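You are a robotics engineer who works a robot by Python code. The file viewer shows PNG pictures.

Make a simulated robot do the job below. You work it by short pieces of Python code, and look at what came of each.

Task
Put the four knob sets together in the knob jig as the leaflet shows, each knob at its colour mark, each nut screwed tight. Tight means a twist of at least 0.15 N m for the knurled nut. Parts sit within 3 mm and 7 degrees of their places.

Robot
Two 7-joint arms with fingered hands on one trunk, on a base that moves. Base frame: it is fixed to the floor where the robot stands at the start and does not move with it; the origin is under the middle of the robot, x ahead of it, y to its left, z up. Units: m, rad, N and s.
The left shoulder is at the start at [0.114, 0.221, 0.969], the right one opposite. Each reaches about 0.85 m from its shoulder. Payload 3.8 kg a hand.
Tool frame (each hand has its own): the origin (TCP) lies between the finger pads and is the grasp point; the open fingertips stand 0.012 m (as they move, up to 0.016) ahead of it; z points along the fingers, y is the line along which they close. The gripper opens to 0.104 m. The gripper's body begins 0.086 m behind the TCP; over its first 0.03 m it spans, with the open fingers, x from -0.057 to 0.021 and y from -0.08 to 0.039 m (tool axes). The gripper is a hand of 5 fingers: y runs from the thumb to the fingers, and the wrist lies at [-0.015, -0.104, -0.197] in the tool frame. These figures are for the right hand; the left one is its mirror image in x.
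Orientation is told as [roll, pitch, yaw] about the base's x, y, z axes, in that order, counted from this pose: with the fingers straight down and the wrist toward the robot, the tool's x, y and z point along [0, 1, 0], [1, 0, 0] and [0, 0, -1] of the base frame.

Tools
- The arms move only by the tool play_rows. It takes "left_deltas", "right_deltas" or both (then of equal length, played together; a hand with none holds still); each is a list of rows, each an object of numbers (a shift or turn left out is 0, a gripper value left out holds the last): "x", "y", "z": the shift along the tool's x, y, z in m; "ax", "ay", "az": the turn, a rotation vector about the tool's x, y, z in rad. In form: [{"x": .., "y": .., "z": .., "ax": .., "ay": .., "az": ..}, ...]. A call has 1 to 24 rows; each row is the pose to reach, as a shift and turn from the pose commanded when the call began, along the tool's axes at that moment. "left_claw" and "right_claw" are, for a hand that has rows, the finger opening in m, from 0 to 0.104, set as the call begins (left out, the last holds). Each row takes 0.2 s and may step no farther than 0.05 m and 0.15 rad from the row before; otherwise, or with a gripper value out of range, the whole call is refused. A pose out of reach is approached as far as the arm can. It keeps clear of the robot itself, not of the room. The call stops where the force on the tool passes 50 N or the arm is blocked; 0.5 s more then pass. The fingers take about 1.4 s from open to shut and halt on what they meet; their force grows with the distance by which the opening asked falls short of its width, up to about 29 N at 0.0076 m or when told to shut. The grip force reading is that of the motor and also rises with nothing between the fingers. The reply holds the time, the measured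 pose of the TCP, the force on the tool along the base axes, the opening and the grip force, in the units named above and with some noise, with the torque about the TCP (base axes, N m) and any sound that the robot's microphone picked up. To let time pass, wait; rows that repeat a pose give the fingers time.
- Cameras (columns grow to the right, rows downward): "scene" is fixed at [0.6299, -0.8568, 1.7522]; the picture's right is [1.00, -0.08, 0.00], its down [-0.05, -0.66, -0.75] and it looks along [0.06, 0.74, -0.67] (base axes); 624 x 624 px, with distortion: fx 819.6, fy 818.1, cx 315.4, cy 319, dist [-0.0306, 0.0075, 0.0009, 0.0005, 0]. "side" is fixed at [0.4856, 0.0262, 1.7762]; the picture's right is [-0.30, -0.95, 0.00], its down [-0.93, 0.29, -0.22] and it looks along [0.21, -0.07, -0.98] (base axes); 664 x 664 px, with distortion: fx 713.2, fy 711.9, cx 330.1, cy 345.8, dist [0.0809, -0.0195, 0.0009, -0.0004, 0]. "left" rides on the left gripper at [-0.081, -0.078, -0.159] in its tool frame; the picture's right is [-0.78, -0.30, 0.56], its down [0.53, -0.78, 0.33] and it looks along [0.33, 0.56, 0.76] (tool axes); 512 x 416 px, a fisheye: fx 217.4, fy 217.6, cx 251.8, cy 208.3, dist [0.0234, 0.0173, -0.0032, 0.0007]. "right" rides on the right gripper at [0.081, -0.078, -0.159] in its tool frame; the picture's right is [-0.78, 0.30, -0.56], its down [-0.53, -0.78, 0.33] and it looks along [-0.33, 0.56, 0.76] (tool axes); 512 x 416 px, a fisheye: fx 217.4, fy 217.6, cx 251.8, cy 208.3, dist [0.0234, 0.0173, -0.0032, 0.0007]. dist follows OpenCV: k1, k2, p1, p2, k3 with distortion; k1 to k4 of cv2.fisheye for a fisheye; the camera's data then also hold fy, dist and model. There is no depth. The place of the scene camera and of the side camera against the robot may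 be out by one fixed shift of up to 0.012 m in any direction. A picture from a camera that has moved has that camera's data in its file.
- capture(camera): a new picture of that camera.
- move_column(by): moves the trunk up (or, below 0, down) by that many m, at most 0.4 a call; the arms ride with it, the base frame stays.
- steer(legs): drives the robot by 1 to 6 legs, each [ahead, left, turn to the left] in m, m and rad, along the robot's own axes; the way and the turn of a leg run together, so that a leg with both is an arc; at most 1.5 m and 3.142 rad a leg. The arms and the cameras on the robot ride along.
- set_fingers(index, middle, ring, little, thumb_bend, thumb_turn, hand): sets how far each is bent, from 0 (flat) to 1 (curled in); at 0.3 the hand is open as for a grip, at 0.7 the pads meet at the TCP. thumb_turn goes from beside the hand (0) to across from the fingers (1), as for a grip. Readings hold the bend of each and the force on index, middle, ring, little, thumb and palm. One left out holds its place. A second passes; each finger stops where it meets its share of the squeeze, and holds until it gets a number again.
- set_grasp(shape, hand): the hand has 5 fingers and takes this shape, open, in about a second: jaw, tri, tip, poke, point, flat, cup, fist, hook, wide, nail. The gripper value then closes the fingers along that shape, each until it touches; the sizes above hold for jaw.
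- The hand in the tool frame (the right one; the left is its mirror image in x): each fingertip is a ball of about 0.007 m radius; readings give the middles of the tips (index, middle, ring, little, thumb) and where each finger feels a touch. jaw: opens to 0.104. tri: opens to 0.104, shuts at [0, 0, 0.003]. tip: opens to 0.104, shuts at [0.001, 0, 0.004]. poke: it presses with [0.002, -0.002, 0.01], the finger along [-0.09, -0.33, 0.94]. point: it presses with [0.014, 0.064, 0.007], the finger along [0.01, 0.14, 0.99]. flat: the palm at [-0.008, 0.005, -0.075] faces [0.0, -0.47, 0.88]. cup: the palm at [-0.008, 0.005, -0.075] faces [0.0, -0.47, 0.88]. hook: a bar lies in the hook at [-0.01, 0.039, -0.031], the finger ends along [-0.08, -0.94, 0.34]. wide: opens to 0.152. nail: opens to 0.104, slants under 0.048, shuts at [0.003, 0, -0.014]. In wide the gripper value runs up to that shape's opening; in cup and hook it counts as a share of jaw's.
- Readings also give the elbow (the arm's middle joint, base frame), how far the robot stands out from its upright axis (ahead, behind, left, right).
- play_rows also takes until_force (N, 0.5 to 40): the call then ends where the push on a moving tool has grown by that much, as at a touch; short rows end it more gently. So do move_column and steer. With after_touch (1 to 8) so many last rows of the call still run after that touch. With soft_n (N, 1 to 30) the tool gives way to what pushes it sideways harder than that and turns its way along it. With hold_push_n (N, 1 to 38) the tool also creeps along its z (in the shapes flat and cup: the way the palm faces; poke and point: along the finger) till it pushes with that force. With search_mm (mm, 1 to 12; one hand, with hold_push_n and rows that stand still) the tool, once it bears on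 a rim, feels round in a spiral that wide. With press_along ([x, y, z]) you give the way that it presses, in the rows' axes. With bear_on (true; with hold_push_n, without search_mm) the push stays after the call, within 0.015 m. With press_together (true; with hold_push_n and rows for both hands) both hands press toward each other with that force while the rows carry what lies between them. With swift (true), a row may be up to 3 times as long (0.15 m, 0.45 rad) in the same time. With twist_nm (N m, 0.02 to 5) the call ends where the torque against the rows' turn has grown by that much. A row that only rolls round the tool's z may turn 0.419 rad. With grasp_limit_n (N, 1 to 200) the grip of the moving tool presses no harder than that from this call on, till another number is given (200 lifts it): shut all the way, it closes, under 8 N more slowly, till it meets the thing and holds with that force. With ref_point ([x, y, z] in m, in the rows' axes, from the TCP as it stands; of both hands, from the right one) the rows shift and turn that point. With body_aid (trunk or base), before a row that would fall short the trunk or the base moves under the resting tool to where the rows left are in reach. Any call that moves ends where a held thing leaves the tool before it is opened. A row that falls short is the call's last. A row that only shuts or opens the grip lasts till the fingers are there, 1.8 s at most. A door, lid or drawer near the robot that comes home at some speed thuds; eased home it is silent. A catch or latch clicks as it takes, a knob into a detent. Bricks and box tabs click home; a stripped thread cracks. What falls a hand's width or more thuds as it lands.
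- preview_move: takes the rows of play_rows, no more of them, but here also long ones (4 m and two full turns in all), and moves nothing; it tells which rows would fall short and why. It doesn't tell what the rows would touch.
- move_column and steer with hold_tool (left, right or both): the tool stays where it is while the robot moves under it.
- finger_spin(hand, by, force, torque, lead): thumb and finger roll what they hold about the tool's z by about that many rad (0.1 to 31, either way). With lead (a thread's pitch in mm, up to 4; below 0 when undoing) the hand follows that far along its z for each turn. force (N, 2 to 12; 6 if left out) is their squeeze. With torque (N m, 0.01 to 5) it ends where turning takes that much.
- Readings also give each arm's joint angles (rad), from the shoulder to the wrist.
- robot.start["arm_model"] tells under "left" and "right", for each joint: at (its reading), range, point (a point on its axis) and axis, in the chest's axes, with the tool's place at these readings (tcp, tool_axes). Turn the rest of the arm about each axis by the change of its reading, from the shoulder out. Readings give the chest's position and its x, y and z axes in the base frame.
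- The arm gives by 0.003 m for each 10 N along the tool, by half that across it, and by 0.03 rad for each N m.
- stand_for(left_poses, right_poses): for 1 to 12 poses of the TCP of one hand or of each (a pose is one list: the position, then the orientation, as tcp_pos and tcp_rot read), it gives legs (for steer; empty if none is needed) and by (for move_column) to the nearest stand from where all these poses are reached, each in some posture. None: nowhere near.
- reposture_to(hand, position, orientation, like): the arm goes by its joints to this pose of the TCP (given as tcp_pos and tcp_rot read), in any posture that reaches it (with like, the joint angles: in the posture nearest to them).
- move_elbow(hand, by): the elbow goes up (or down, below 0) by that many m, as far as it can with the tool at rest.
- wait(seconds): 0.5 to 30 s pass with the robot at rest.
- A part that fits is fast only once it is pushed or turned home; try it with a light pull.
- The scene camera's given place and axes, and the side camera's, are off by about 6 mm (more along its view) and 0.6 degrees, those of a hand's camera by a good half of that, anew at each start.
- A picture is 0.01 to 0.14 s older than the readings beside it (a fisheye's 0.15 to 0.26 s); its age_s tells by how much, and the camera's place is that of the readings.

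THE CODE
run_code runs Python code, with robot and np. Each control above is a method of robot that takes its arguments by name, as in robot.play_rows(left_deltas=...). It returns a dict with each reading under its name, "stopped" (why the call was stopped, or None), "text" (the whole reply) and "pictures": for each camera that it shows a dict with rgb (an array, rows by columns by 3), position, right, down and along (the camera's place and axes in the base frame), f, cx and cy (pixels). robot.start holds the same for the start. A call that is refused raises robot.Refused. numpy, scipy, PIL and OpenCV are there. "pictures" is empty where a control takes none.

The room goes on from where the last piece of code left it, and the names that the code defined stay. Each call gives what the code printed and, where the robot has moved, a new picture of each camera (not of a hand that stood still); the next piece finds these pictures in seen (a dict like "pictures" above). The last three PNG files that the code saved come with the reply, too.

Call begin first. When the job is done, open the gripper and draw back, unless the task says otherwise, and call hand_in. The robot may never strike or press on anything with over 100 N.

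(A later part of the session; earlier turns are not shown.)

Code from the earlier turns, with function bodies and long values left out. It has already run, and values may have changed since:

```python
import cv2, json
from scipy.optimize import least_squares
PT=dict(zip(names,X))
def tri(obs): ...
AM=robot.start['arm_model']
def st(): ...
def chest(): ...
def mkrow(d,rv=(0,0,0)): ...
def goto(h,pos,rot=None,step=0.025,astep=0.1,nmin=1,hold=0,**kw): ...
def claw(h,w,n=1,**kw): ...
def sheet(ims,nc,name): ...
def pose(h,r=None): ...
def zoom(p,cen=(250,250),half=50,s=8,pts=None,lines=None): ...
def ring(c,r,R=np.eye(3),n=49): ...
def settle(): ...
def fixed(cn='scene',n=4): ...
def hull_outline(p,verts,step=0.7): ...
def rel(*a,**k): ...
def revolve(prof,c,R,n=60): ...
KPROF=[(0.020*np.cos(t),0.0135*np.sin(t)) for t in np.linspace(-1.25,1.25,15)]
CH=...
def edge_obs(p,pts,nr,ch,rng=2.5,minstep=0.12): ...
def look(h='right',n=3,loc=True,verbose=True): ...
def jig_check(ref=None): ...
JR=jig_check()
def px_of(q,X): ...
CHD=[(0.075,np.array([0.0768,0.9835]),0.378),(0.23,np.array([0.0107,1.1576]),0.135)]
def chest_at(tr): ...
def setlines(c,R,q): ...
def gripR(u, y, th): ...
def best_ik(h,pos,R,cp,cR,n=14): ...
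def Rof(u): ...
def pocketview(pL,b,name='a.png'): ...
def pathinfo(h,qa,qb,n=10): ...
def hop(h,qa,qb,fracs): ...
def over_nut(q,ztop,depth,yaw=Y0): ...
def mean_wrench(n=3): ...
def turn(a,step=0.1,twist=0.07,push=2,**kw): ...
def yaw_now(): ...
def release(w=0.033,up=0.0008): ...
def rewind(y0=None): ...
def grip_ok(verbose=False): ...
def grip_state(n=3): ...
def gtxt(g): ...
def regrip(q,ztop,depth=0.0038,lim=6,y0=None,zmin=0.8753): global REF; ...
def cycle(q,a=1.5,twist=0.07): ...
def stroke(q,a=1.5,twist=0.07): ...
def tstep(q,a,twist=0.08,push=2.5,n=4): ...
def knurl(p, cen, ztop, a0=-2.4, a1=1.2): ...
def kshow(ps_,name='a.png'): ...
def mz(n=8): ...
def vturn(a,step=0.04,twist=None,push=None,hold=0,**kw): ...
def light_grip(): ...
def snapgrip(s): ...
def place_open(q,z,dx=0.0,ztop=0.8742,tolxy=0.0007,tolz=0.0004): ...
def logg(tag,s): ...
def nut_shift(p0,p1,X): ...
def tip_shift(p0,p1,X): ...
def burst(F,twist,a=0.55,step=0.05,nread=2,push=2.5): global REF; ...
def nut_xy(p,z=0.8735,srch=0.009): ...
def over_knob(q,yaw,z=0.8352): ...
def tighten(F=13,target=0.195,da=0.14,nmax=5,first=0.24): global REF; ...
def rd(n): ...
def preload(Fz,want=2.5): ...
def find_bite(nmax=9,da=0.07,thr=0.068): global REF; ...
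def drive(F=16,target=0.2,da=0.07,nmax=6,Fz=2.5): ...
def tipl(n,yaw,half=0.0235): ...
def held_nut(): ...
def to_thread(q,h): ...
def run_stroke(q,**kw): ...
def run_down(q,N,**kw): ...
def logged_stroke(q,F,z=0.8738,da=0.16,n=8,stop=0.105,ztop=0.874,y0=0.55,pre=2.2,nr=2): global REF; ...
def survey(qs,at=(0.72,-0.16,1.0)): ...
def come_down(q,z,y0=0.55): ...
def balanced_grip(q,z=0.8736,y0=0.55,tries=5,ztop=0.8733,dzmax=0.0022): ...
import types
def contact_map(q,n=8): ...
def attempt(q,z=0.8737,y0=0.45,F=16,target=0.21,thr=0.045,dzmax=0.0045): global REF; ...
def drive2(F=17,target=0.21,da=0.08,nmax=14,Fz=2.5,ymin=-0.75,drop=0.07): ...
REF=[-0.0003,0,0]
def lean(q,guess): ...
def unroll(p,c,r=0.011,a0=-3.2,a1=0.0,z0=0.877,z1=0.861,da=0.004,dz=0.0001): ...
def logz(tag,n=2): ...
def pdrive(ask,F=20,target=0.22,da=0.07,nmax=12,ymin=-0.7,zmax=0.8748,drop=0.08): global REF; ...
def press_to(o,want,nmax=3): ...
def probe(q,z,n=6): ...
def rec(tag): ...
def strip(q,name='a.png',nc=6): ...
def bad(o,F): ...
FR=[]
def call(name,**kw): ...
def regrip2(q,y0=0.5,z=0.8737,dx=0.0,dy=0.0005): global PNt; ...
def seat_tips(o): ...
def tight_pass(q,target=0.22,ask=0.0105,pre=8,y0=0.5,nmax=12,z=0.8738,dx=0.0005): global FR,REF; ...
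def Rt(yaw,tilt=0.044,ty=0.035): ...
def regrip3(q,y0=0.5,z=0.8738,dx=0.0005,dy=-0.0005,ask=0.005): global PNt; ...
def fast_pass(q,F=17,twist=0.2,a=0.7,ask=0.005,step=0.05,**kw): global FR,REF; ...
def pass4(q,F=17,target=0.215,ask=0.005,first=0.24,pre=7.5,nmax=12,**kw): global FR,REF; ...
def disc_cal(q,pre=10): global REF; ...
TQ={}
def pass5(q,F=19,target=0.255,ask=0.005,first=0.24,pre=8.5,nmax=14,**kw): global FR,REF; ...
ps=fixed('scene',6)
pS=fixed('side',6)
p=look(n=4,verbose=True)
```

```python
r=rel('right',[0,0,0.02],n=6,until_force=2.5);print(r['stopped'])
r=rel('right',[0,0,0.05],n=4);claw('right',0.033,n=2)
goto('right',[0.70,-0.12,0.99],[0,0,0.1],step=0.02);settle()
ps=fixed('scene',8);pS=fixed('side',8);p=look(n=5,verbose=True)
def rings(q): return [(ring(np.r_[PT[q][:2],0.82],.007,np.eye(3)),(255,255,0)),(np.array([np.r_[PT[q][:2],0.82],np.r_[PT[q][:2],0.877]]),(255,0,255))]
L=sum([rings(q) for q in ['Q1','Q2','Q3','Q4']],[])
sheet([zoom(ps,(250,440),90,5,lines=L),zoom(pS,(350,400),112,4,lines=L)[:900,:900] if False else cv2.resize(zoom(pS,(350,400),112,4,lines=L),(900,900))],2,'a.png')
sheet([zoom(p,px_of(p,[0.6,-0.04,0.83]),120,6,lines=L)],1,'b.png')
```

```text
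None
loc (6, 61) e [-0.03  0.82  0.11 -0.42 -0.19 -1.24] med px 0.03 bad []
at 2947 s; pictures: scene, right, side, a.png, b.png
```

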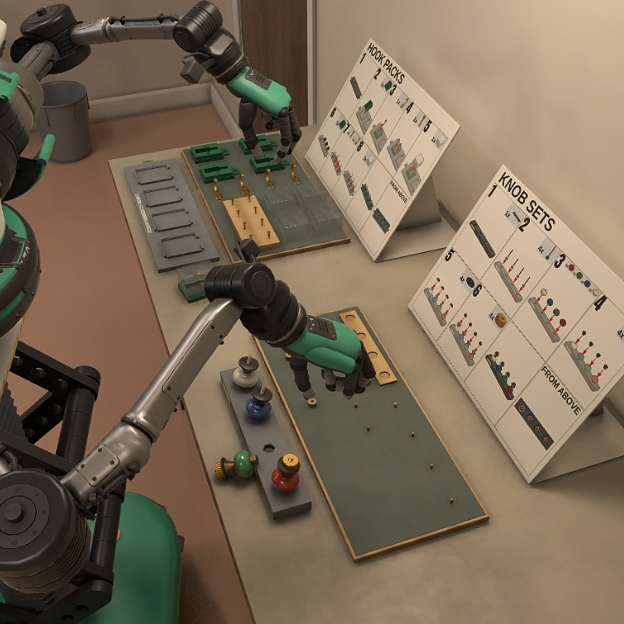

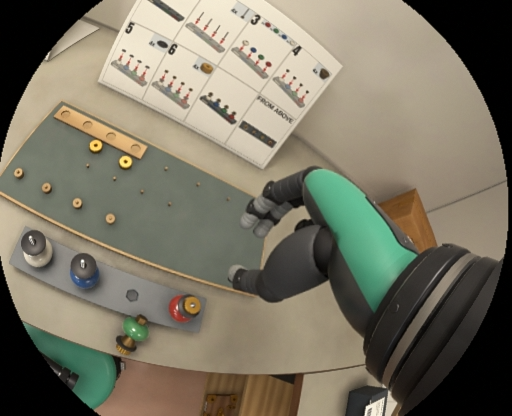

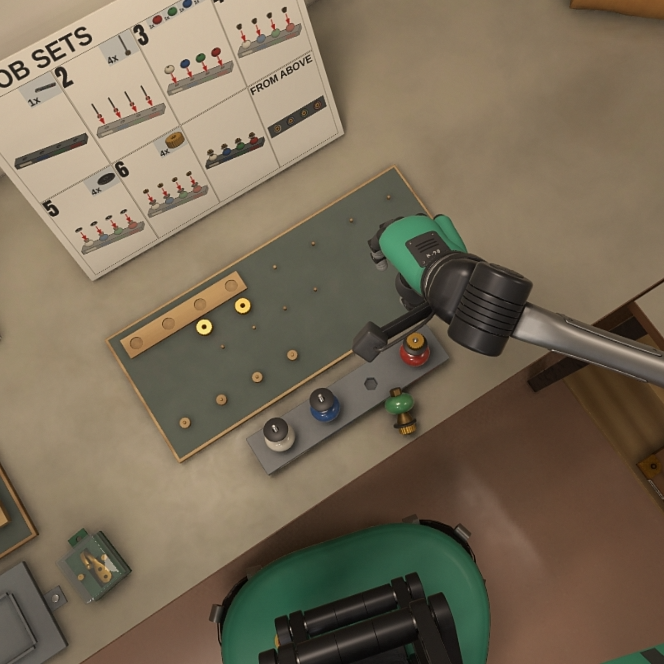

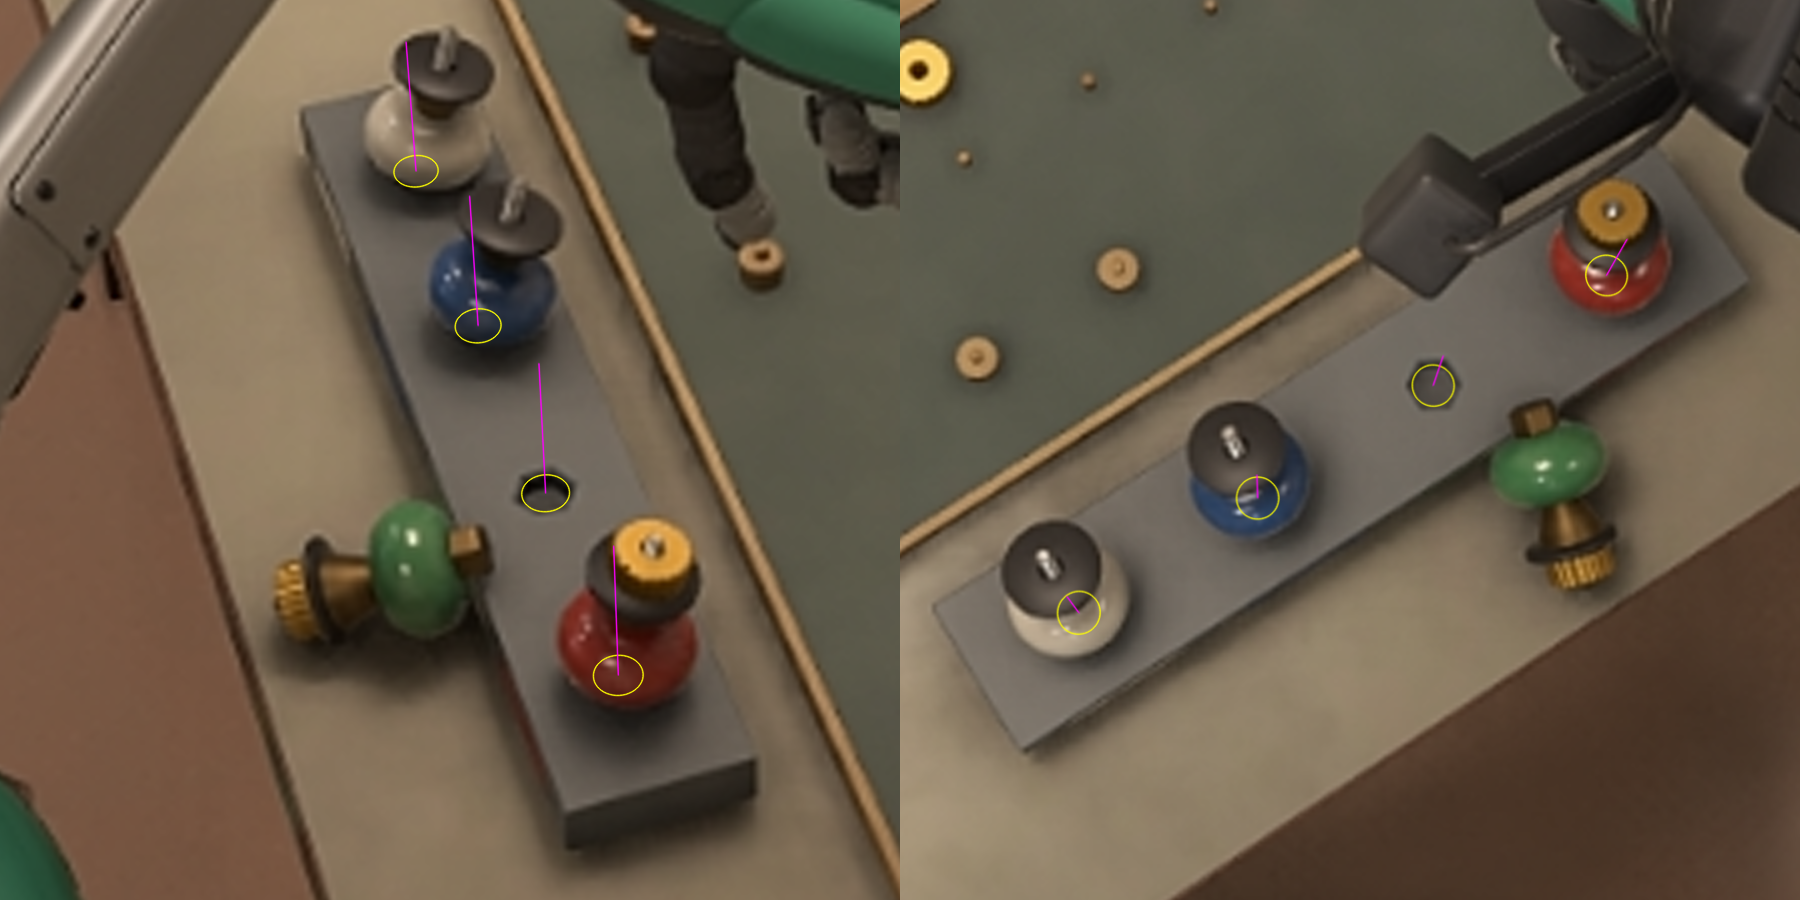

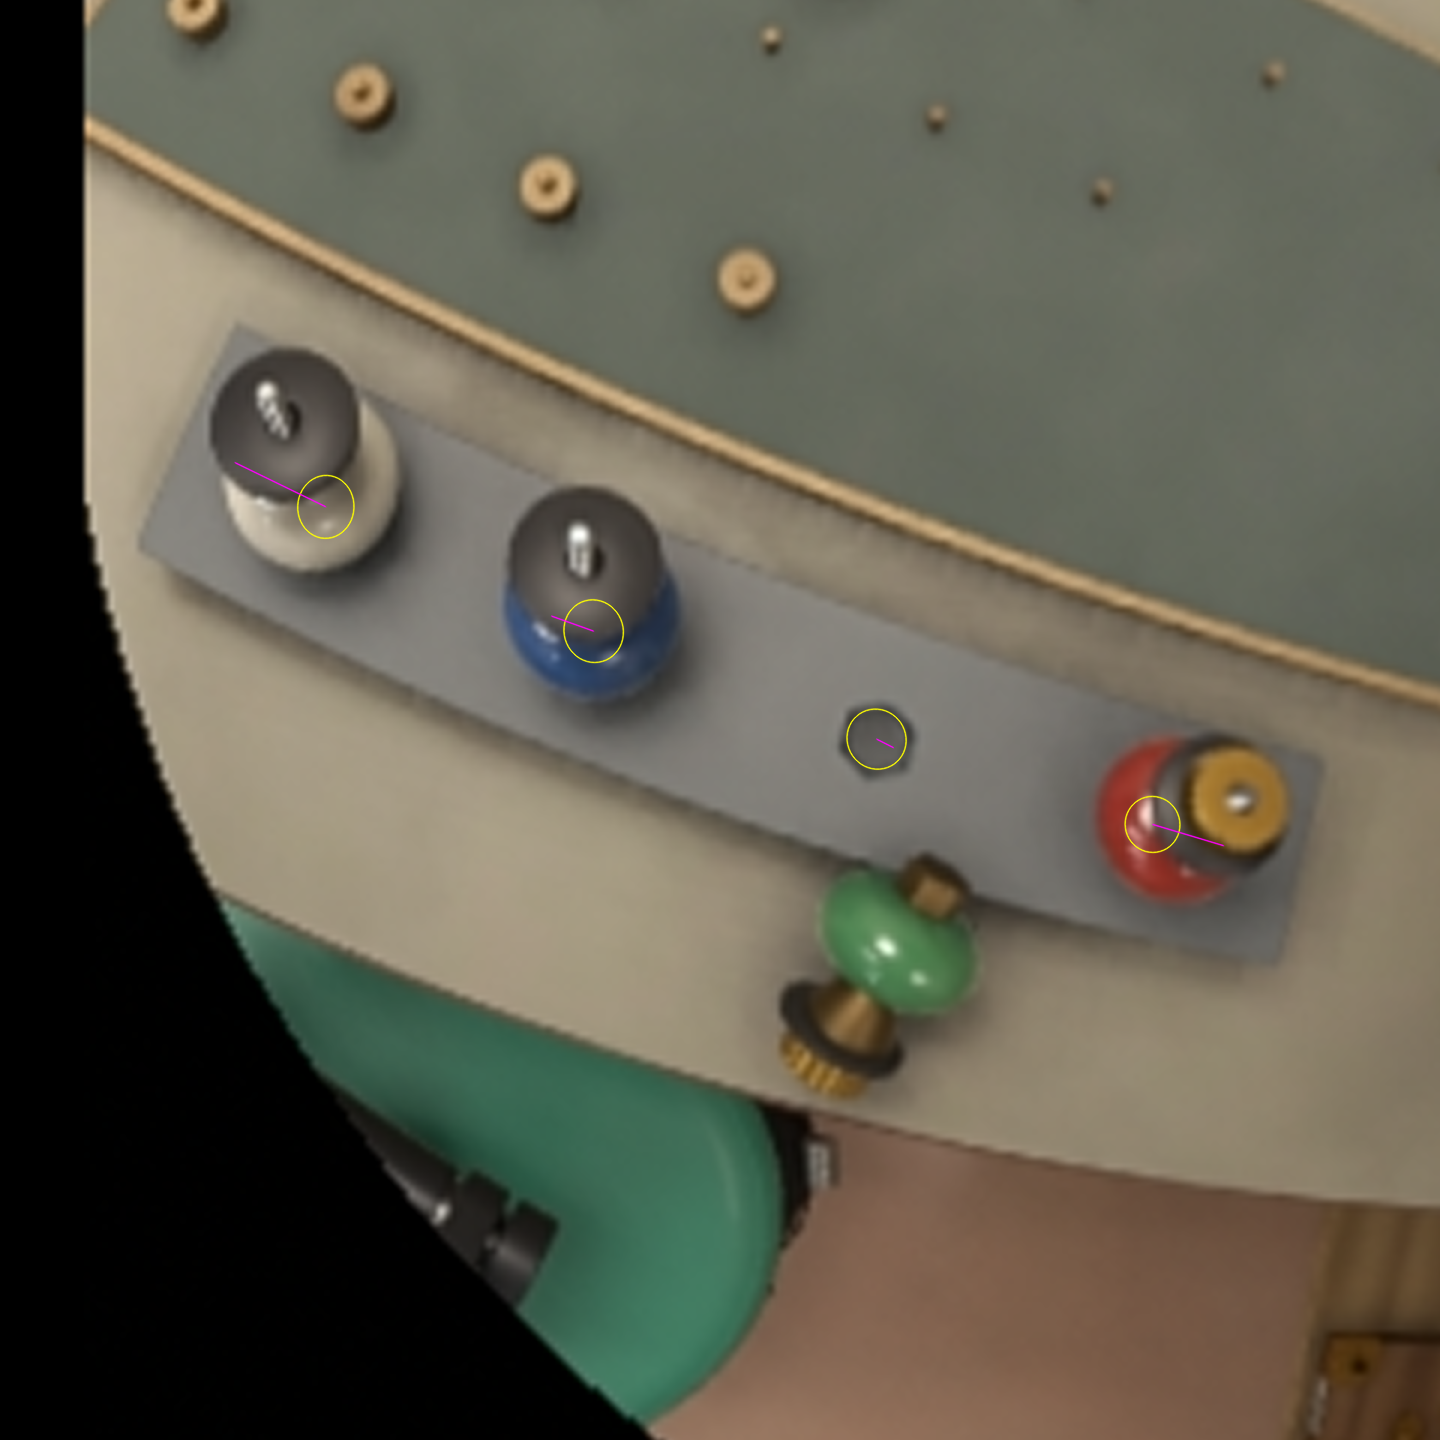

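```python
out=[]
for k,v in list(globals().items()):
    if k.startswith('_') or isinstance(v,(types.FunctionType,types.ModuleType,type)): continue
    if isinstance(v,(int,float,np.floating)): out.append('%s=%.4g'%(k,v))
    elif isinstance(v,np.ndarray) and v.size<=9 and v.dtype!=object: out.append('%s=%s'%(k,np.round(v,4).tolist()))
print('; '.join(out)[:9000])
import linecache
ks=[k for k in linecache.cache if k.startswith('code')];print(len(ks),ks[-3:])
```

```text
0.0024]; j=3; el=[0.2808, 0.5547, 1.1993]; dz0=0.08; i=4; w=0.015; t=[0.6179, -0.0725, 0.8778]; d=[-0.0068, 0.0008, 0.0]; ang=0.8084; par=[10.29]; c=[0.7609, 0.1204, 0.815]; CR=[0.0028, 0.0005, 0.0035, -0.0034, 0.0039, -0.0007]; rt=[0.4512, -0.8924, 0.0]; z=0.8785; A=[[-0.034, -0.0002], [-0.0168, -0.062]]; Sx=[[-1.0, 0.0, 0.0], [0.0, 1.0, 0.0], [0.0, 0.0, 1.0]]; cum=[0.0, 0.0, 0.0]; YB=0.27; HB=[[-0.0002, 0.0001, 0.0396], [-0.0001, 0.0001, -0.0164]]; pin=[0.5911, 0.0253, 0.8752]; dm=[0.0137, 0.0079]; X_=[0.6297, -0.1388, 0.8735]; PINCH=[-0.0012, 0.0, 0.003]; u=[-0.9803, 0.1312, -0.1475]; Rn=[[0.236, 0.9699, 0.06], [0.9713, -0.2334, -0.0467], [-0.0313, 0.0693, -0.9971]]; hh=[0.0004, -0.0027, 0.0403]; LO=[0.8761, 0.2507, 0.807]; LA=[0.2649, -0.9643, 0.0]; LB=[0.483, 0.1327, 0.8655]; LRES=0.0007; ev=[7.717199802398682, 35.07210159301758]; uv=[238.0736, 240.0633]; CR2=[0.0028, 0.0005, 0.0035, -0.0034, 0.0039, -0.0007]; LN=[-0.8346, -0.2293, 0.5009]; CRold=[0.0031, 0.0002, 0.0033, -0.0043, 0.0036, -0.0016]; VD=[-0.2653, 0.9642, 0.0]; UD=[0.9642, 0.2653, 0.0]; t1=2529; tipF=[0.7511, 0.1578, 0.815]; neckF=[0.792, 0.123, 0.8227]; cs=[363.6598, 319.2425]; x0=338; y0=294; ua=[[239.55, 262.55]]; ub=[0.9955, -0.03, 0.09]; Xt=[0.6075, -0.0708, 0.8734]; Xb=[0.7852, 0.1665, 0.8791]; PC=[-0.0008, 0.0005, 0.0]; W2=[[0.7847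, 0.1662, 0.8281], [0.7848, 0.1661, 0.8831]]; pos=[0.6365, -0.1397, 0.875]; CL=[-0.0026, 0.0036, -0.0038, -0.0004, -0.0037, -0.0013]; uF=[-0.7545, 0.6408, -0.1418]; roll=0.5236; HC=[0.795, 0.1204, 0.8233]; YF=0.8; rv=[-0.0031, -0.0066, -0.0017]; hb=[[0.0059, 0.0003, -0.0142], [0.0595, -0.0033, -0.0065]]; cen=[-0.0002, -0.0006]; n2=[0.7923, 0.1231, 0.822]; t2=[0.7511, 0.1578, 0.8142]; PN=[0.002, 0.0003, 0.0]; RH=[[0.0, 0.9636, 0.2675], [0.0, -0.2675, 0.9636], [1.0, 0.0, 0.0]]; pH=[0.72, 0.14, 0.885]; nb=[0.0062, -0.0015, -0.012]; pl=[0.7114, 0.156, 0.9283]; Rl=[[0.2953, 0.9358, 0.1926], [0.8139, -0.1408, -0.5636], [-0.5003, 0.3232, -0.8033]]; YL=-0.5; Wb=[[0.7187, 0.1334, 0.8976], [0.7077, 0.1631, 0.9426]]; TL=[[0.7853, -0.0622, 0.9782], [0.7992, -0.0482, 0.9775], [0.7663, -0.0409, 0.9793]]; midL=[0.6943, 0.2091, 0.9999]; tipH=[0.7082, 0.1652, 0.9414]; neckH=[0.7189, 0.134, 0.897]; uH=[-0.1926, 0.5636, 0.8033]; PCL=[-0.0014, -0.0002, 0.0]; cL=[0.7117, 0.1549, 0.9267]; hbL=[[-0.0013, -0.0001, 0.0391], [-0.0013, -0.0002, -0.0162]]; side=-7.615e-05; Rlow=[[0.8674, 0.3284, 0.3738], [0.4976, -0.5725, -0.6517], [0.0, 0.7513, -0.66]]; plow=[0.775, 0.19, 0.895]; pt=-0.95; Rl_=[[-0.2955, 0.5557, 0.7771], [0.9553, 0.1719, 0.2404], [0.0, 0.8134, -0.5817]]; PK=[-0.001, 0.0012, 0.0]; cK=[0.7951, -0.0646, 0.8317]; YK=0.15; pa=[0.7909, -0.0986, 0.9067]; hk=[-0.0021, 0.0009, 0.0028]; ok=1; err=2.596e-16; top=[0.581, 0.0633, 0.91]; PS=[-0.0014, 0.001, 0.0]; hs=[-0.0018, 0.0009, 0.001]; hs2=[-0.0016, 0.0012, 0.0012]; hd=[-0.0018, 0.0014, -0.0007]; hd2=[-0.0017, 0.0011, -0.0007]; cD=[0.6688, 0.0704, 0.8278]; RD=[[0.849, -0.0017, -0.5284], [-0.0017, 1.0, -0.0059], [0.5284, 0.0059, 0.849]]; cm=[0.6701, 0.0704, 0.8257]; tilt=-0.28; offT=[-0.0008, 0.0002, 0.0032]; tgt=[0.6721, 0.071, 0.8268]; PNt=[-0.0014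, 0.0011, 0.0]; hn=[-0.0014, 0.0004, 0.0017]; hn2=[-0.0012, 0.0002, 0.0013]; offP=[-0.0008, 0.0003, 0.0033]; XF=[0.3863, -0.1113, 0.2808]; E=[[0.486, 0.0259, 0.8], [0.5759, -0.2871, 0.8], [0.4089, 0.3128, 0.8]]; cR2=[[0.9004, 0.0, 0.435], [0.0, 1.0, 0.0], [-0.435, 0.0, 0.9004]]; cp2=[0.277, 0.05, 0.933]; aS=[0.8553, 0.5102, 0.09]; tl=-0.45; HR=[0.01, 0.015, 0.015, 0.015, 0.015, 0.03, 0.025, 0.05]; qc=[0.483, 1.337, -0.745, 2.032, -1.213, 1.349, 1.496]; RG=[[-0.8553, -0.5178, -0.0158], [-0.5102, 0.8367, 0.1991], [-0.0899, 0.1783, -0.9799]]; qT=[0.3099, 1.069, -1.2244, 1.4227, -1.3052, 0.852, 0.8835]; q1=[1.5422, 1.5714, -1.3677, 2.33, -2.117, 1.2957, -2.0128]; p_=[0.765, -0.12, 0.92]; R_=[[-0.731, 0.1327, 0.6694], [0.0978, 0.9912, -0.0896], [-0.6754, -0.0, -0.7376]]; tr=0.23; qA=[1.2809, 0.8763, -0.9764, 1.8188, -1.883, 0.9615, 2.2966]; KC=[0.393, -0.1028, 0.2831]; c_=[404.8625, 528.9868]; Y=[0.407, -0.0941, 0.2862]; KN=[0.3437, -0.0802, 0.4575]; ah=[0.8588, 0.5123, 0.0]; inn=[-0.5123, 0.8588, 0.0]; yS=2.109; fw=0.2; offK=[-0.0014, 0.001, 0.0033]; K2=[0.3917, -0.1067, 0.2856]; RS=[[-0.5123, 0.0773, -0.8553], [0.8588, 0.0461, -0.5102], [0.0, -0.9959, -0.09]]; K3=[0.3925, -0.1012, 0.281]; back=0.014; Kn=[0.3929, -0.102, 0.2803]; hK=[-0.0014, 0.001, 0.0033]; RSh=[[-0.0017, -0.0058, 1.0], [0.9839, -0.1786, 0.0006], [0.1786, 0.9839, 0.006]]; PHO=[0.76, -0.05, 0.93]; az=3.009; qa=[1.033, 0.888, -1.054, 1.74, -1.991, 0.679, 2.189]; qb=[0.618, 1.0383, -0.7689, 1.865, 0.7016, -0.4123, 1.6326]; N=48; qq=[0.9153, 0.9063, -1.5904, 1.4215, -2.0776, -0.5856, -1.454]; RW=[[0.9956, 0.0941, 0.0046], [-0.0941, 0.9955, 0.0081], [-0.0038, -0.0085, 1.0]]; tip0=[0.7825, -0.0455, 0.9815]; NT=[0.6364, -0.1401, 0.8739]; cK2=[0.7808, -0.0485, 0.9426]; RW2=[[0.9938, -0.0035, 0.1115], [-0.0035, 0.9981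, 0.0622], [-0.1115, -0.0622, 0.9918]]; NT0=[0.7808, -0.0483, 0.98]; offL=[-0.0012, 0.0003, 0.0036]; RL=[[0.4794, 0.8776, 0.0], [0.8776, -0.4794, 0.0], [0.0, 0.0, -1.0]]; zR=[0.3485, 0.7819, -0.517]; kc=[0.7956, -0.0648, 0.8315]; nt=[0.7531, -0.0591, 0.8265]; yh=[0.1327, 0.9912, -0.0]; sg=-1; th=1.2; tp=[0.6155, -0.0697, 0.8856]; tR=[[-0.0518, 0.9622, 0.2674], [-0.0684, -0.2705, 0.9603], [0.9963, 0.0314, 0.0799]]; TH=0.9774; RP=[[-0.731, 0.1327, 0.6694], [0.0979, 0.9912, -0.0896], [-0.6753, 0.0, -0.7375]]; q0=[0.681, 1.037, -0.925, 1.707, -2.388, -0.295, -1.223]; qP=[0.8954, 0.7279, -1.048, 1.5973, -2.1562, 0.587, 2.1832]; R0_=[[-0.7326, 0.129, 0.6683], [0.0938, 0.9916, -0.0885], [-0.6741, -0.0022, -0.7386]]; qB=[1.0228, 1.1905, -1.177, 1.8521, -1.9374, -0.2359, -1.4703]; az_=68; RQ=[[0.1929, 0.9272, 0.3211], [0.4775, -0.3746, 0.7948], [0.8572, 0.0, -0.515]]; rpyP=[-0.7414, 0.0, 1.4377]; c1=[0.7951, -0.0646, 0.8317]; G=[0.6181, -0.0721, 0.88]; c2=[0.7961, -0.0645, 0.8312]; ut=[0.8853, -0.0142, -0.4648]; uw=[-0.9597, 0.118, -0.255]; pM=[0.785, -0.1, 0.93]; pM2=[0.765, -0.12, 0.92]; prev=[[0.1929, 0.9272, 0.3211], [0.4775, -0.3746, 0.7948], [0.8572, -0.0, -0.5151]]; q_=[0.618, 1.0383, -0.7689, 1.865, 0.7016, -0.4123, 1.6326]; pp=[0.765, -0.12, 0.92]; da=1.191; a_=16; b_=24; camL=[-0.081, -0.078, -0.159]; cS=[0.74, -0.13, 0.965]; RLv=[[0.2474, 0.675, 0.6951], [0.9689, -0.1724, -0.1775], [-0.0, 0.7174, -0.6967]]; azv=-1.658; camP=[0.672, -0.015, 0.958]; pLv=[0.8377, -0.0162, 0.9152]; qL=[1.6058, -0.0814, -2.3992, 0.785, -1.6622, -0.8215, 3.002]; D=[[-0.0027, -0.0034, 0.0001], [0.0045, -0.0042, 0.0004], [-0.0024, 0.0057, 0.0008]]; cam=[0.8925, 0.2864, 0.3625]; e_=[-0.9657, 0.2596, 0.0]; d_=[-0.2596, -0.9657, 0.0]; H4=[0.6365, -0.1396, 0.82]; RL2=[[0.9636, 0.1957, 0.1823], [0.2675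, -0.705, -0.6568], [0.0, 0.6816, -0.7317]]; pL2v=[0.7943, -0.1528, 0.8948]; c4=[0.6365, -0.1396, 0.935]; RQ2=[[0.2095, 0.9135, 0.3486], [0.4705, -0.4067, 0.7831], [0.8572, 0.0, -0.515]]; hH=[-0.02, 0.0002, 0.0154]; uv4=[469.5854, 246.509]; dL=[-0.0007, 0.0008, 0.0008, -0.0006, -0.0018, 0.0013]; qr=[-0.782, 1.363, 0.956, 2.199, 1.452, -0.545, 1.271]; ql=[0.686, 0.333, 0.199, 2.089, -2.567, 2.004, 3.023]; pr_=[0.6377, -0.2328, 0.9854]; Rr_=[[0.2136, 0.913, 0.3477], [0.4708, -0.4081, 0.7822], [0.856, -0.0033, -0.517]]; qr1=[-1.0315, 1.3954, 1.171, 2.193, 1.47, -0.4857, 1.2832]; qr2=[1.7895, 1.304, -1.511, 2.1561, -1.8318, 1.155, -2.4973]; ql2=[2.2753, 1.4613, -1.8526, 2.1468, 1.506, -1.2095, 0.4753]; Y0=0.5; z0=0.8765; PITCH=0.00084; y=0.4977; lim=10; TILT=0.044; Pw=[[0.6425, -0.1247, 0.87], [0.6505, -0.1397, 0.8706], [0.6192, -0.1469, 0.8702]]; Tw=[[0.6395, -0.1294, 0.8703], [0.6453, -0.1404, 0.8702], [0.6249, -0.1444, 0.8704]]; Xn=[0.6365, -0.1396, 0.8735]; yv=[0.9217, -0.3878, 0.0]; X2=[0.6364, -0.1389, 0.8735]; cKn=[0.6365, -0.1396, 0.8345]; X3=[0.6181, -0.0721, 0.874]; Xq=[0.6181, -0.0721, 0.874]; Xg=[0.6091, -0.0721, 0.8745]; uvR=[237.3008, 260.5489]; uvS=[260.0, 423.4604]; a0=0.6; z1=0.8871
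276 ['code273', 'code274', 'code275']
at 2947 s; pictures: none, as the robot has not moved
```

```python
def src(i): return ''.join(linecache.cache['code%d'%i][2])
idx=[i for i in range(276) if 'code%d'%i in linecache.cache and any(w in src(i) for w in ['gripR','RQf','RQ2','pocketview','hH'])]
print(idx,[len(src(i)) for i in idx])
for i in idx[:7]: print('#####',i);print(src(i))
```

```text
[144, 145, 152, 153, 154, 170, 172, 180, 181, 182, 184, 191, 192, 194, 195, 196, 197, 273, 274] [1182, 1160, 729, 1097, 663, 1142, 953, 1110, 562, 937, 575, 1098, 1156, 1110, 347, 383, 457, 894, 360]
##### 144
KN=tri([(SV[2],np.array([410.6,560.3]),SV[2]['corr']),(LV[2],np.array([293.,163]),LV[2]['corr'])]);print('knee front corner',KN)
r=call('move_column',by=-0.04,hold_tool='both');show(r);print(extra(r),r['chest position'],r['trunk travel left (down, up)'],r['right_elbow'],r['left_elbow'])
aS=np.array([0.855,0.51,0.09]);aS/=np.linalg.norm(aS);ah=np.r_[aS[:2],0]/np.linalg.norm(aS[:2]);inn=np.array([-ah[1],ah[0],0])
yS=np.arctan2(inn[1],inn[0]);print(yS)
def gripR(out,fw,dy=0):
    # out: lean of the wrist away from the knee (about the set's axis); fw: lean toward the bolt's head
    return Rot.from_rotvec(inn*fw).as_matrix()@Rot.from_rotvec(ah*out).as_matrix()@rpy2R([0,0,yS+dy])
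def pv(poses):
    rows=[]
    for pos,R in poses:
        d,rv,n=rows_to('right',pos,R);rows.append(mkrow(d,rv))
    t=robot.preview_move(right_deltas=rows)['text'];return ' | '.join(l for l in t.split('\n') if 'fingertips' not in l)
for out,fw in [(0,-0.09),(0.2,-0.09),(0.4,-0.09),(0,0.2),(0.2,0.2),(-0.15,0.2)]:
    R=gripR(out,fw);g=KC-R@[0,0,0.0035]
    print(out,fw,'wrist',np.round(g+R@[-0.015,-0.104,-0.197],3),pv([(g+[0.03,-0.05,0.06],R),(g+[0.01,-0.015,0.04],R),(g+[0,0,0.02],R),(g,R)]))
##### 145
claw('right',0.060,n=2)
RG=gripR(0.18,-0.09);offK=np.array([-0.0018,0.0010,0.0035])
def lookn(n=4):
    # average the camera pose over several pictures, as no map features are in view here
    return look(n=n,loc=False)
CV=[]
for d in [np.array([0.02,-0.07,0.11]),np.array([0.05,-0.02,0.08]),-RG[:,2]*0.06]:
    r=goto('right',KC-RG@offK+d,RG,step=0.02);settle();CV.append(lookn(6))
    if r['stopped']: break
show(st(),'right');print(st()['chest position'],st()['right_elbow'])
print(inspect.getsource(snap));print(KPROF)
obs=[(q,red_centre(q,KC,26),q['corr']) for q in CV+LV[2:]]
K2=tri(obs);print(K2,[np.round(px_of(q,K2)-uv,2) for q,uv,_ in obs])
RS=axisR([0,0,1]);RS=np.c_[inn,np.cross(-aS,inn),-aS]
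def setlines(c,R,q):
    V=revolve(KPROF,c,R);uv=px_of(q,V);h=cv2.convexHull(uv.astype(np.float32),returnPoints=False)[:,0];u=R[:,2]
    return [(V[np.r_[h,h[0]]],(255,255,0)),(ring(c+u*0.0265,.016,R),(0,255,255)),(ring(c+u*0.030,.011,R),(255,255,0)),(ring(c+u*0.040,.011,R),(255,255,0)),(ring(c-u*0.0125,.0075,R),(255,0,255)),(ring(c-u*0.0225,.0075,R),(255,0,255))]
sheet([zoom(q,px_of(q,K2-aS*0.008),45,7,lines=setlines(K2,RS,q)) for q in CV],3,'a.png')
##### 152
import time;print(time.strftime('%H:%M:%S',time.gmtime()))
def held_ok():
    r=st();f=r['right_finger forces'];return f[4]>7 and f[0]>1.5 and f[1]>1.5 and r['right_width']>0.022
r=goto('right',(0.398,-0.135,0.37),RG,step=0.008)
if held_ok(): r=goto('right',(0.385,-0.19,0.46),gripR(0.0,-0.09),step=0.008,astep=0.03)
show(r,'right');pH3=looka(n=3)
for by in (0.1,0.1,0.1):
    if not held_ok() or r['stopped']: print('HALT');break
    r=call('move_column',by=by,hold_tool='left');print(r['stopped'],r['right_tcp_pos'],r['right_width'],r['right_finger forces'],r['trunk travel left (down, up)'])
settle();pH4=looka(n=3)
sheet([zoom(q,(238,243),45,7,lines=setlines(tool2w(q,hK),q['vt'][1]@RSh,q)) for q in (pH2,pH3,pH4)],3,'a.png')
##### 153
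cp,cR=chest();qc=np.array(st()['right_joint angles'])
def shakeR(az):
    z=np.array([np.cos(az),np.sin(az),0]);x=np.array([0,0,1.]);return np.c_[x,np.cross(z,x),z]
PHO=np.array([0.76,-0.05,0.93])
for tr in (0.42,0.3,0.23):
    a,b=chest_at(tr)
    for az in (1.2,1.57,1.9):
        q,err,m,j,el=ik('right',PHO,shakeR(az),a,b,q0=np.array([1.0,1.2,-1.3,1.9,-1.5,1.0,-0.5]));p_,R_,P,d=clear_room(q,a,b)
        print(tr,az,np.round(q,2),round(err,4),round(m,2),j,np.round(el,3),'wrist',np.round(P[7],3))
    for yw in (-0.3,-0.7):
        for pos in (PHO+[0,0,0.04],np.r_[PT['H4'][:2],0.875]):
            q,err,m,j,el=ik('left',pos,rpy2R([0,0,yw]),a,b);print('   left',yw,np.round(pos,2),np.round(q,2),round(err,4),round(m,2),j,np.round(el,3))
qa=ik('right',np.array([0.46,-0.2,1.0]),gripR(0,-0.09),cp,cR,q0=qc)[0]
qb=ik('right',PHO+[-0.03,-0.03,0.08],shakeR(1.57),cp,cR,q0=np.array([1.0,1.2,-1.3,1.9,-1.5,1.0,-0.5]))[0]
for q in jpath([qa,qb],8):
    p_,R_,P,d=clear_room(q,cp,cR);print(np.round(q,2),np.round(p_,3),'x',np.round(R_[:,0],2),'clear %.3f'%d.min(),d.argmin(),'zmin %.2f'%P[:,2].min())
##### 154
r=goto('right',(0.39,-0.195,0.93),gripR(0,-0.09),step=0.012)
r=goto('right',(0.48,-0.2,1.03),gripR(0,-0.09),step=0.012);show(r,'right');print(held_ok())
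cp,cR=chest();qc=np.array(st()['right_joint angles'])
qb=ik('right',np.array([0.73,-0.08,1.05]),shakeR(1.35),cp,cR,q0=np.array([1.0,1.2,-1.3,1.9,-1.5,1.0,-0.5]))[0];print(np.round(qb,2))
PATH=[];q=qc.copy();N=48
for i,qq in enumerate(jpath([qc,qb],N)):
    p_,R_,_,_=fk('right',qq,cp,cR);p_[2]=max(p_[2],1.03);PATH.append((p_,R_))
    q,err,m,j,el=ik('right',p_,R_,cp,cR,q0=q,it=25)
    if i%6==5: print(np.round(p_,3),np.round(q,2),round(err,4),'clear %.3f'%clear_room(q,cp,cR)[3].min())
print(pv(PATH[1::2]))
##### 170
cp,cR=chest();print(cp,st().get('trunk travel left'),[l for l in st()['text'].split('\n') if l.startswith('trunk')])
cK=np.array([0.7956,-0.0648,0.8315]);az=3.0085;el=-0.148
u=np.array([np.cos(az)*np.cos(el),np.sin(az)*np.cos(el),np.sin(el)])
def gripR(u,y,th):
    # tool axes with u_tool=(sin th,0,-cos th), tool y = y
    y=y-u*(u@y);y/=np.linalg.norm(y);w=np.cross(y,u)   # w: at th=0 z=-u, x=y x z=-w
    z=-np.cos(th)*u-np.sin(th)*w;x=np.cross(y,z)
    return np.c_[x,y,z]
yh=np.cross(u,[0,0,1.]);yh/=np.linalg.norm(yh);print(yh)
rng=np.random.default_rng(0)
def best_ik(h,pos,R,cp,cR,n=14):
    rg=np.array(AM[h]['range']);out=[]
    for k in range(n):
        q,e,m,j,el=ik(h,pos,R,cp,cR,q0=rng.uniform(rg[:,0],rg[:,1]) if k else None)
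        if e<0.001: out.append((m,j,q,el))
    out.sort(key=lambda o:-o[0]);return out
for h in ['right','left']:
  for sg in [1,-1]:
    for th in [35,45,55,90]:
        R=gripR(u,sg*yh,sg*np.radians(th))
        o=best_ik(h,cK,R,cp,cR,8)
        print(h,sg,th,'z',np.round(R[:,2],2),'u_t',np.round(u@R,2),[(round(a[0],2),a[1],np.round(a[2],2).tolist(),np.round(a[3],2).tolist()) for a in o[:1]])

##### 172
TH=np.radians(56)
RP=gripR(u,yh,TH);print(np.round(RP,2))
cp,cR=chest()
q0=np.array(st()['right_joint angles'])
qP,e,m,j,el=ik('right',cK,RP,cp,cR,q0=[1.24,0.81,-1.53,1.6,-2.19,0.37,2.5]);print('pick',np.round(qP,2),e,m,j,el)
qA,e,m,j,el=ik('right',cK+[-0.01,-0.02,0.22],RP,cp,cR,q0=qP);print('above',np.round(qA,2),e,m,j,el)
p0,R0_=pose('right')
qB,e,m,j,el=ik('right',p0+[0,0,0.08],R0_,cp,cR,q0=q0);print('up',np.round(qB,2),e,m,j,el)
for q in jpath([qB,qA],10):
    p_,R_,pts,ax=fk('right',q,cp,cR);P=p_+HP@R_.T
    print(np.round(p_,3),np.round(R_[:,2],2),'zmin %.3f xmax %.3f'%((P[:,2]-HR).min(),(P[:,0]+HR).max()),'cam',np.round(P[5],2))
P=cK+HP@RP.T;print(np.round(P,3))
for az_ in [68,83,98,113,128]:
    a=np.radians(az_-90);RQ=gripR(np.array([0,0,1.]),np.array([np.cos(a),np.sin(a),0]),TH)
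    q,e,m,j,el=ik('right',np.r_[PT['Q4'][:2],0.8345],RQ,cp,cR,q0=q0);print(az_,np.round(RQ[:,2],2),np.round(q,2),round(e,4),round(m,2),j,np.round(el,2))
at 2947 s; pictures: none, as the robot has not moved
```

```python
print(CH.keys(),KPROF,np.round(AM['right']['range'],2).tolist(),np.round(AM['left']['range'],2).tolist())
def fit_set(views,c,R,key='Kg',free=None):
    c=np.array(c,float)
    for it in range(4):
        ob=[]
        for p in views:
            pts,nr=hull_outline(p,revolve(KPROF,c,R));off,ok,w=edge_obs(p,pts,nr,CH[key],3 if it<2 else 1.5)
            if free: ok&=free(p,pts)
            top=np.vstack([ring(c+R[:,2]*z,r,R,30) for r,z in [(0.0175,0.028),(0.008,0.013),(0.012,0.04),(0.009,-0.02)]]);hull=cv2.convexHull(px_of(p,top).astype(np.float32))
            ok&=np.array([cv2.pointPolygonTest(hull,(float(a),float(b)),True)<-1 for a,b in pts])
            J=np.stack([(px_of(p,c+e*1e-4)-px_of(p,c))/1e-4 for e in np.eye(3)],1);ob.append((nr[ok]@J,off[ok]))
        g0=np.array([-0.9 if p['cam'] in('right','left') else -0.3 for p in views])
        def res(v): return np.concatenate([(o[0]@v[:3]+v[3+i]-o[1])/0.5 for i,o in enumerate(ob)]+[(v[3:]-g0)/0.25])
        s=least_squares(res,np.r_[0,0,0,g0],loss='soft_l1',x_scale=[1e-3]*3+[1]*len(ob));c=c+s.x[:3]
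    print('  knob',np.round(c,4),'grow',np.round(s.x[3:],2),[len(o[1]) for o in ob]);return c
pR=p
def z2px(uv,cen,half,s): return (np.array(uv)+.5)/s-.5+[int(cen[0]-half),int(cen[1]-half)]
cR_=px_of(pR,[0.6,-0.04,0.83])
c0=tri([(ps,z2px((420,568),(250,440),90,5),ps['corr']),(pS,z2px(((1548-900)*896/900,463*896/900),(350,400),112,4),pS['corr']),(pR,z2px((899,942),cR_,120,6),pR['corr'])])
n0=tri([(ps,z2px((282,602),(250,440),90,5),ps['corr']),(pS,z2px(((1583-900)*896/900,580*896/900),(350,400),112,4),pS['corr']),(pR,z2px((818,1077),cR_,120,6),pR['corr'])])
uG=(n0-c0)/np.linalg.norm(n0-c0);print(c0,n0,uG,np.linalg.norm(n0-c0))
cG=fit_set([ps,pS,pR],c0,Rof(uG))
sheet([zoom(q,px_of(q,cG+uG*0.008),32,10,lines=setlines(cG,Rof(uG),q)) for q in (pR,pS,ps)],3,'a.png')
```

```text
dict_keys(['Kr', 'Kg', 'Kb', 'Kw']) [(np.float64(0.006306447247905374), np.float64(-0.012811292361300413)), (np.float64(0.009577411919092777), np.float64(-0.01185145425937895)), (np.float64(0.012543785111490336), np.float64(-0.01051470306139673)), (np.float64(0.015111226934013932), np.float64(-0.008843551611910002)), (np.float64(0.01719808475356857), np.float64(-0.00689114772324854)), (np.float64(0.018737990002669427), np.float64(-0.004719583909827117)), (np.float64(0.019681968906252602), np.float64(-0.0023979226531182013)), (np.float64(0.02), np.float64(0.0)), (np.float64(0.019681968906252602), np.float64(0.0023979226531182013)), (np.float64(0.018737990002669427), np.float64(0.0047195839098271184)), (np.float64(0.01719808475356857), np.float64(0.006891147723248542)), (np.float64(0.01511122693401393), np.float64(0.008843551611910003)), (np.float64(0.012543785111490336), np.float64(0.01051470306139673)), (np.float64(0.009577411919092772), np.float64(0.011851454259378951)), (np.float64(0.006306447247905374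), np.float64(0.012811292361300413))] [[-1.15, 2.97], [-0.4, 2.57], [-2.57, 2.57], [0.03, 2.51], [-2.86, 2.86], [-2.01, 2.01], [-3.0, 3.0]] [[-1.15, 2.97], [-0.4, 2.57], [-2.57, 2.57], [0.03, 2.51], [-2.86, 2.86], [-2.01, 2.01], [-3.0, 3.0]]
[ 0.581  -0.1002  0.8234] [ 0.5411 -0.1008  0.8123] [-0.9635 -0.0142 -0.2672] 0.04140523589785777
  knob [ 0.581  -0.0999  0.8237] grow [-0.69 -0.76 -0.81] [32, 33, 34]
at 2947 s; pictures: a.png
```

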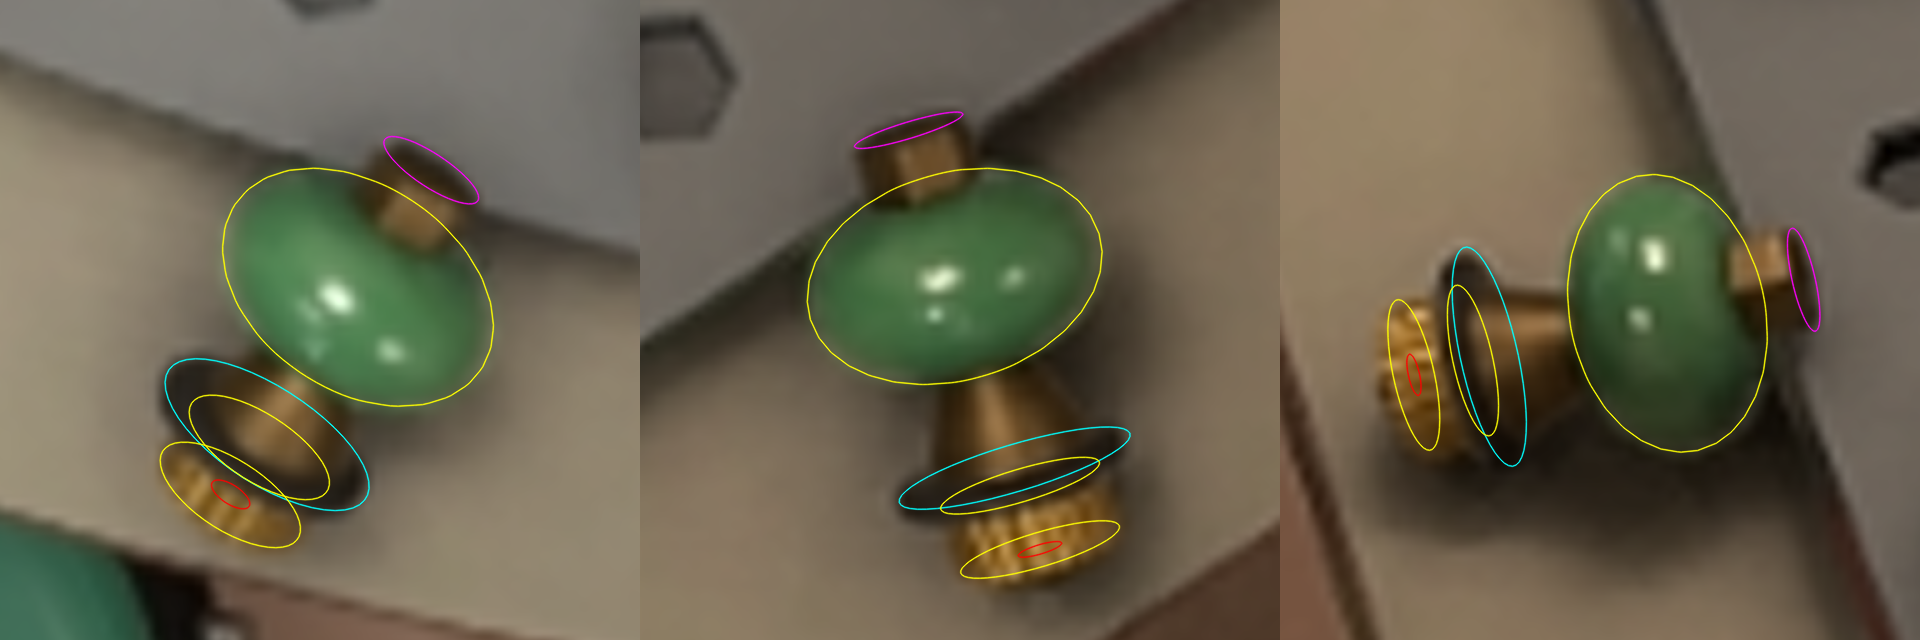

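```python
print([(round(c[0],3),np.round(c[1],3),round(c[2],3)) for c in CHD]);cp,cR=chest();print(cp,chest_at(0.204)[0],chest_at(0.1)[0],chest_at(0.02)[0])
yh=np.cross(uG,[0,0,1.]);yh/=np.linalg.norm(yh);print(yh)
for tr in (0.204,0.08):
  a,b=chest_at(tr)
  for h,sg in (('right',1),('left',-1)):
    for th in (50,62):
        R=gripR(uG,sg*yh,sg*np.radians(th));o=best_ik(h,cG,R,a,b,8)
        print('pick',tr,h,th,[(round(x[0],2),x[1],np.round(x[2],2).tolist(),np.round(x[3],2).tolist()) for x in o[:2]])
```

```text
[(0.075, array([0.077, 0.984]), 0.378), (0.23, array([0.011, 1.158]), 0.135), (0.43, array([-0.029,  1.36 ]), 0.003)]
[0.1843 0.0472 1.18  ] [0.2006 0.048  1.1294] [0.245  0.048  1.0126] [0.2887 0.048  0.9182]
[-0.0147  0.9999  0.    ]
pick 0.204 right 50 [(np.float64(0.03), 3, [1.04, 1.5, -1.62, 2.48, -0.35, -0.34, 0.24], [0.28, -0.46, 1.09]), (np.float64(0.03), 3, [-0.43, 0.82, -0.02, 2.48, 0.84, -0.57, -1.4], [0.15, -0.39, 0.94])]
pick 0.204 right 62 [(np.float64(0.05), 3, [-0.25, 0.78, -0.03, 2.46, 0.95, -0.89, -1.29], [0.18, -0.38, 0.92]), (np.float64(0.05), 3, [0.5, 1.46, -0.91, 2.46, 0.64, -0.39, -0.52], [0.27, -0.46, 1.08])]
pick 0.204 left 50 [(np.float64(0.45), 3, [1.01, 0.31, -1.59, 2.07, -0.14, -1.13, 0.01], [0.45, 0.33, 0.93]), (np.float64(0.45), 3, [1.12, 0.3, -1.68, 2.07, -0.11, -1.14, 0.11], [0.47, 0.33, 0.95])]
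pick 0.204 left 62 [(np.float64(0.46), 3, [1.19, 0.31, -1.61, 2.06, 0.2, -1.1, 0.1], [0.48, 0.33, 0.97]), (np.float64(0.46), 3, [1.3, 0.3, -1.7, 2.06, 0.22, -1.08, 0.21], [0.5, 0.33, 1.0])]
pick 0.08 right 50 []
pick 0.08 right 62 []
pick 0.08 left 50 [(np.float64(0.18), 3, [1.67, 0.18, -1.54, 2.34, 0.29, -1.51, 0.17], [0.57, 0.29, 0.9]), (np.float64(0.18), 3, [1.88, 0.17, -1.64, 2.34, 0.38, -1.44, 0.35], [0.58, 0.29, 0.96])]
pick 0.08 left 62 [(np.float64(0.22), 3, [2.34, 0.19, -1.78, 2.29, -2.39, 1.08, -2.48], [0.56, 0.29, 1.08]), (np.float64(0.22), 3, [1.85, 0.22, -1.52, 2.29, 0.62, -1.36, 0.3], [0.58, 0.31, 0.95])]
at 2947 s; pictures: none, as the robot has not moved
```

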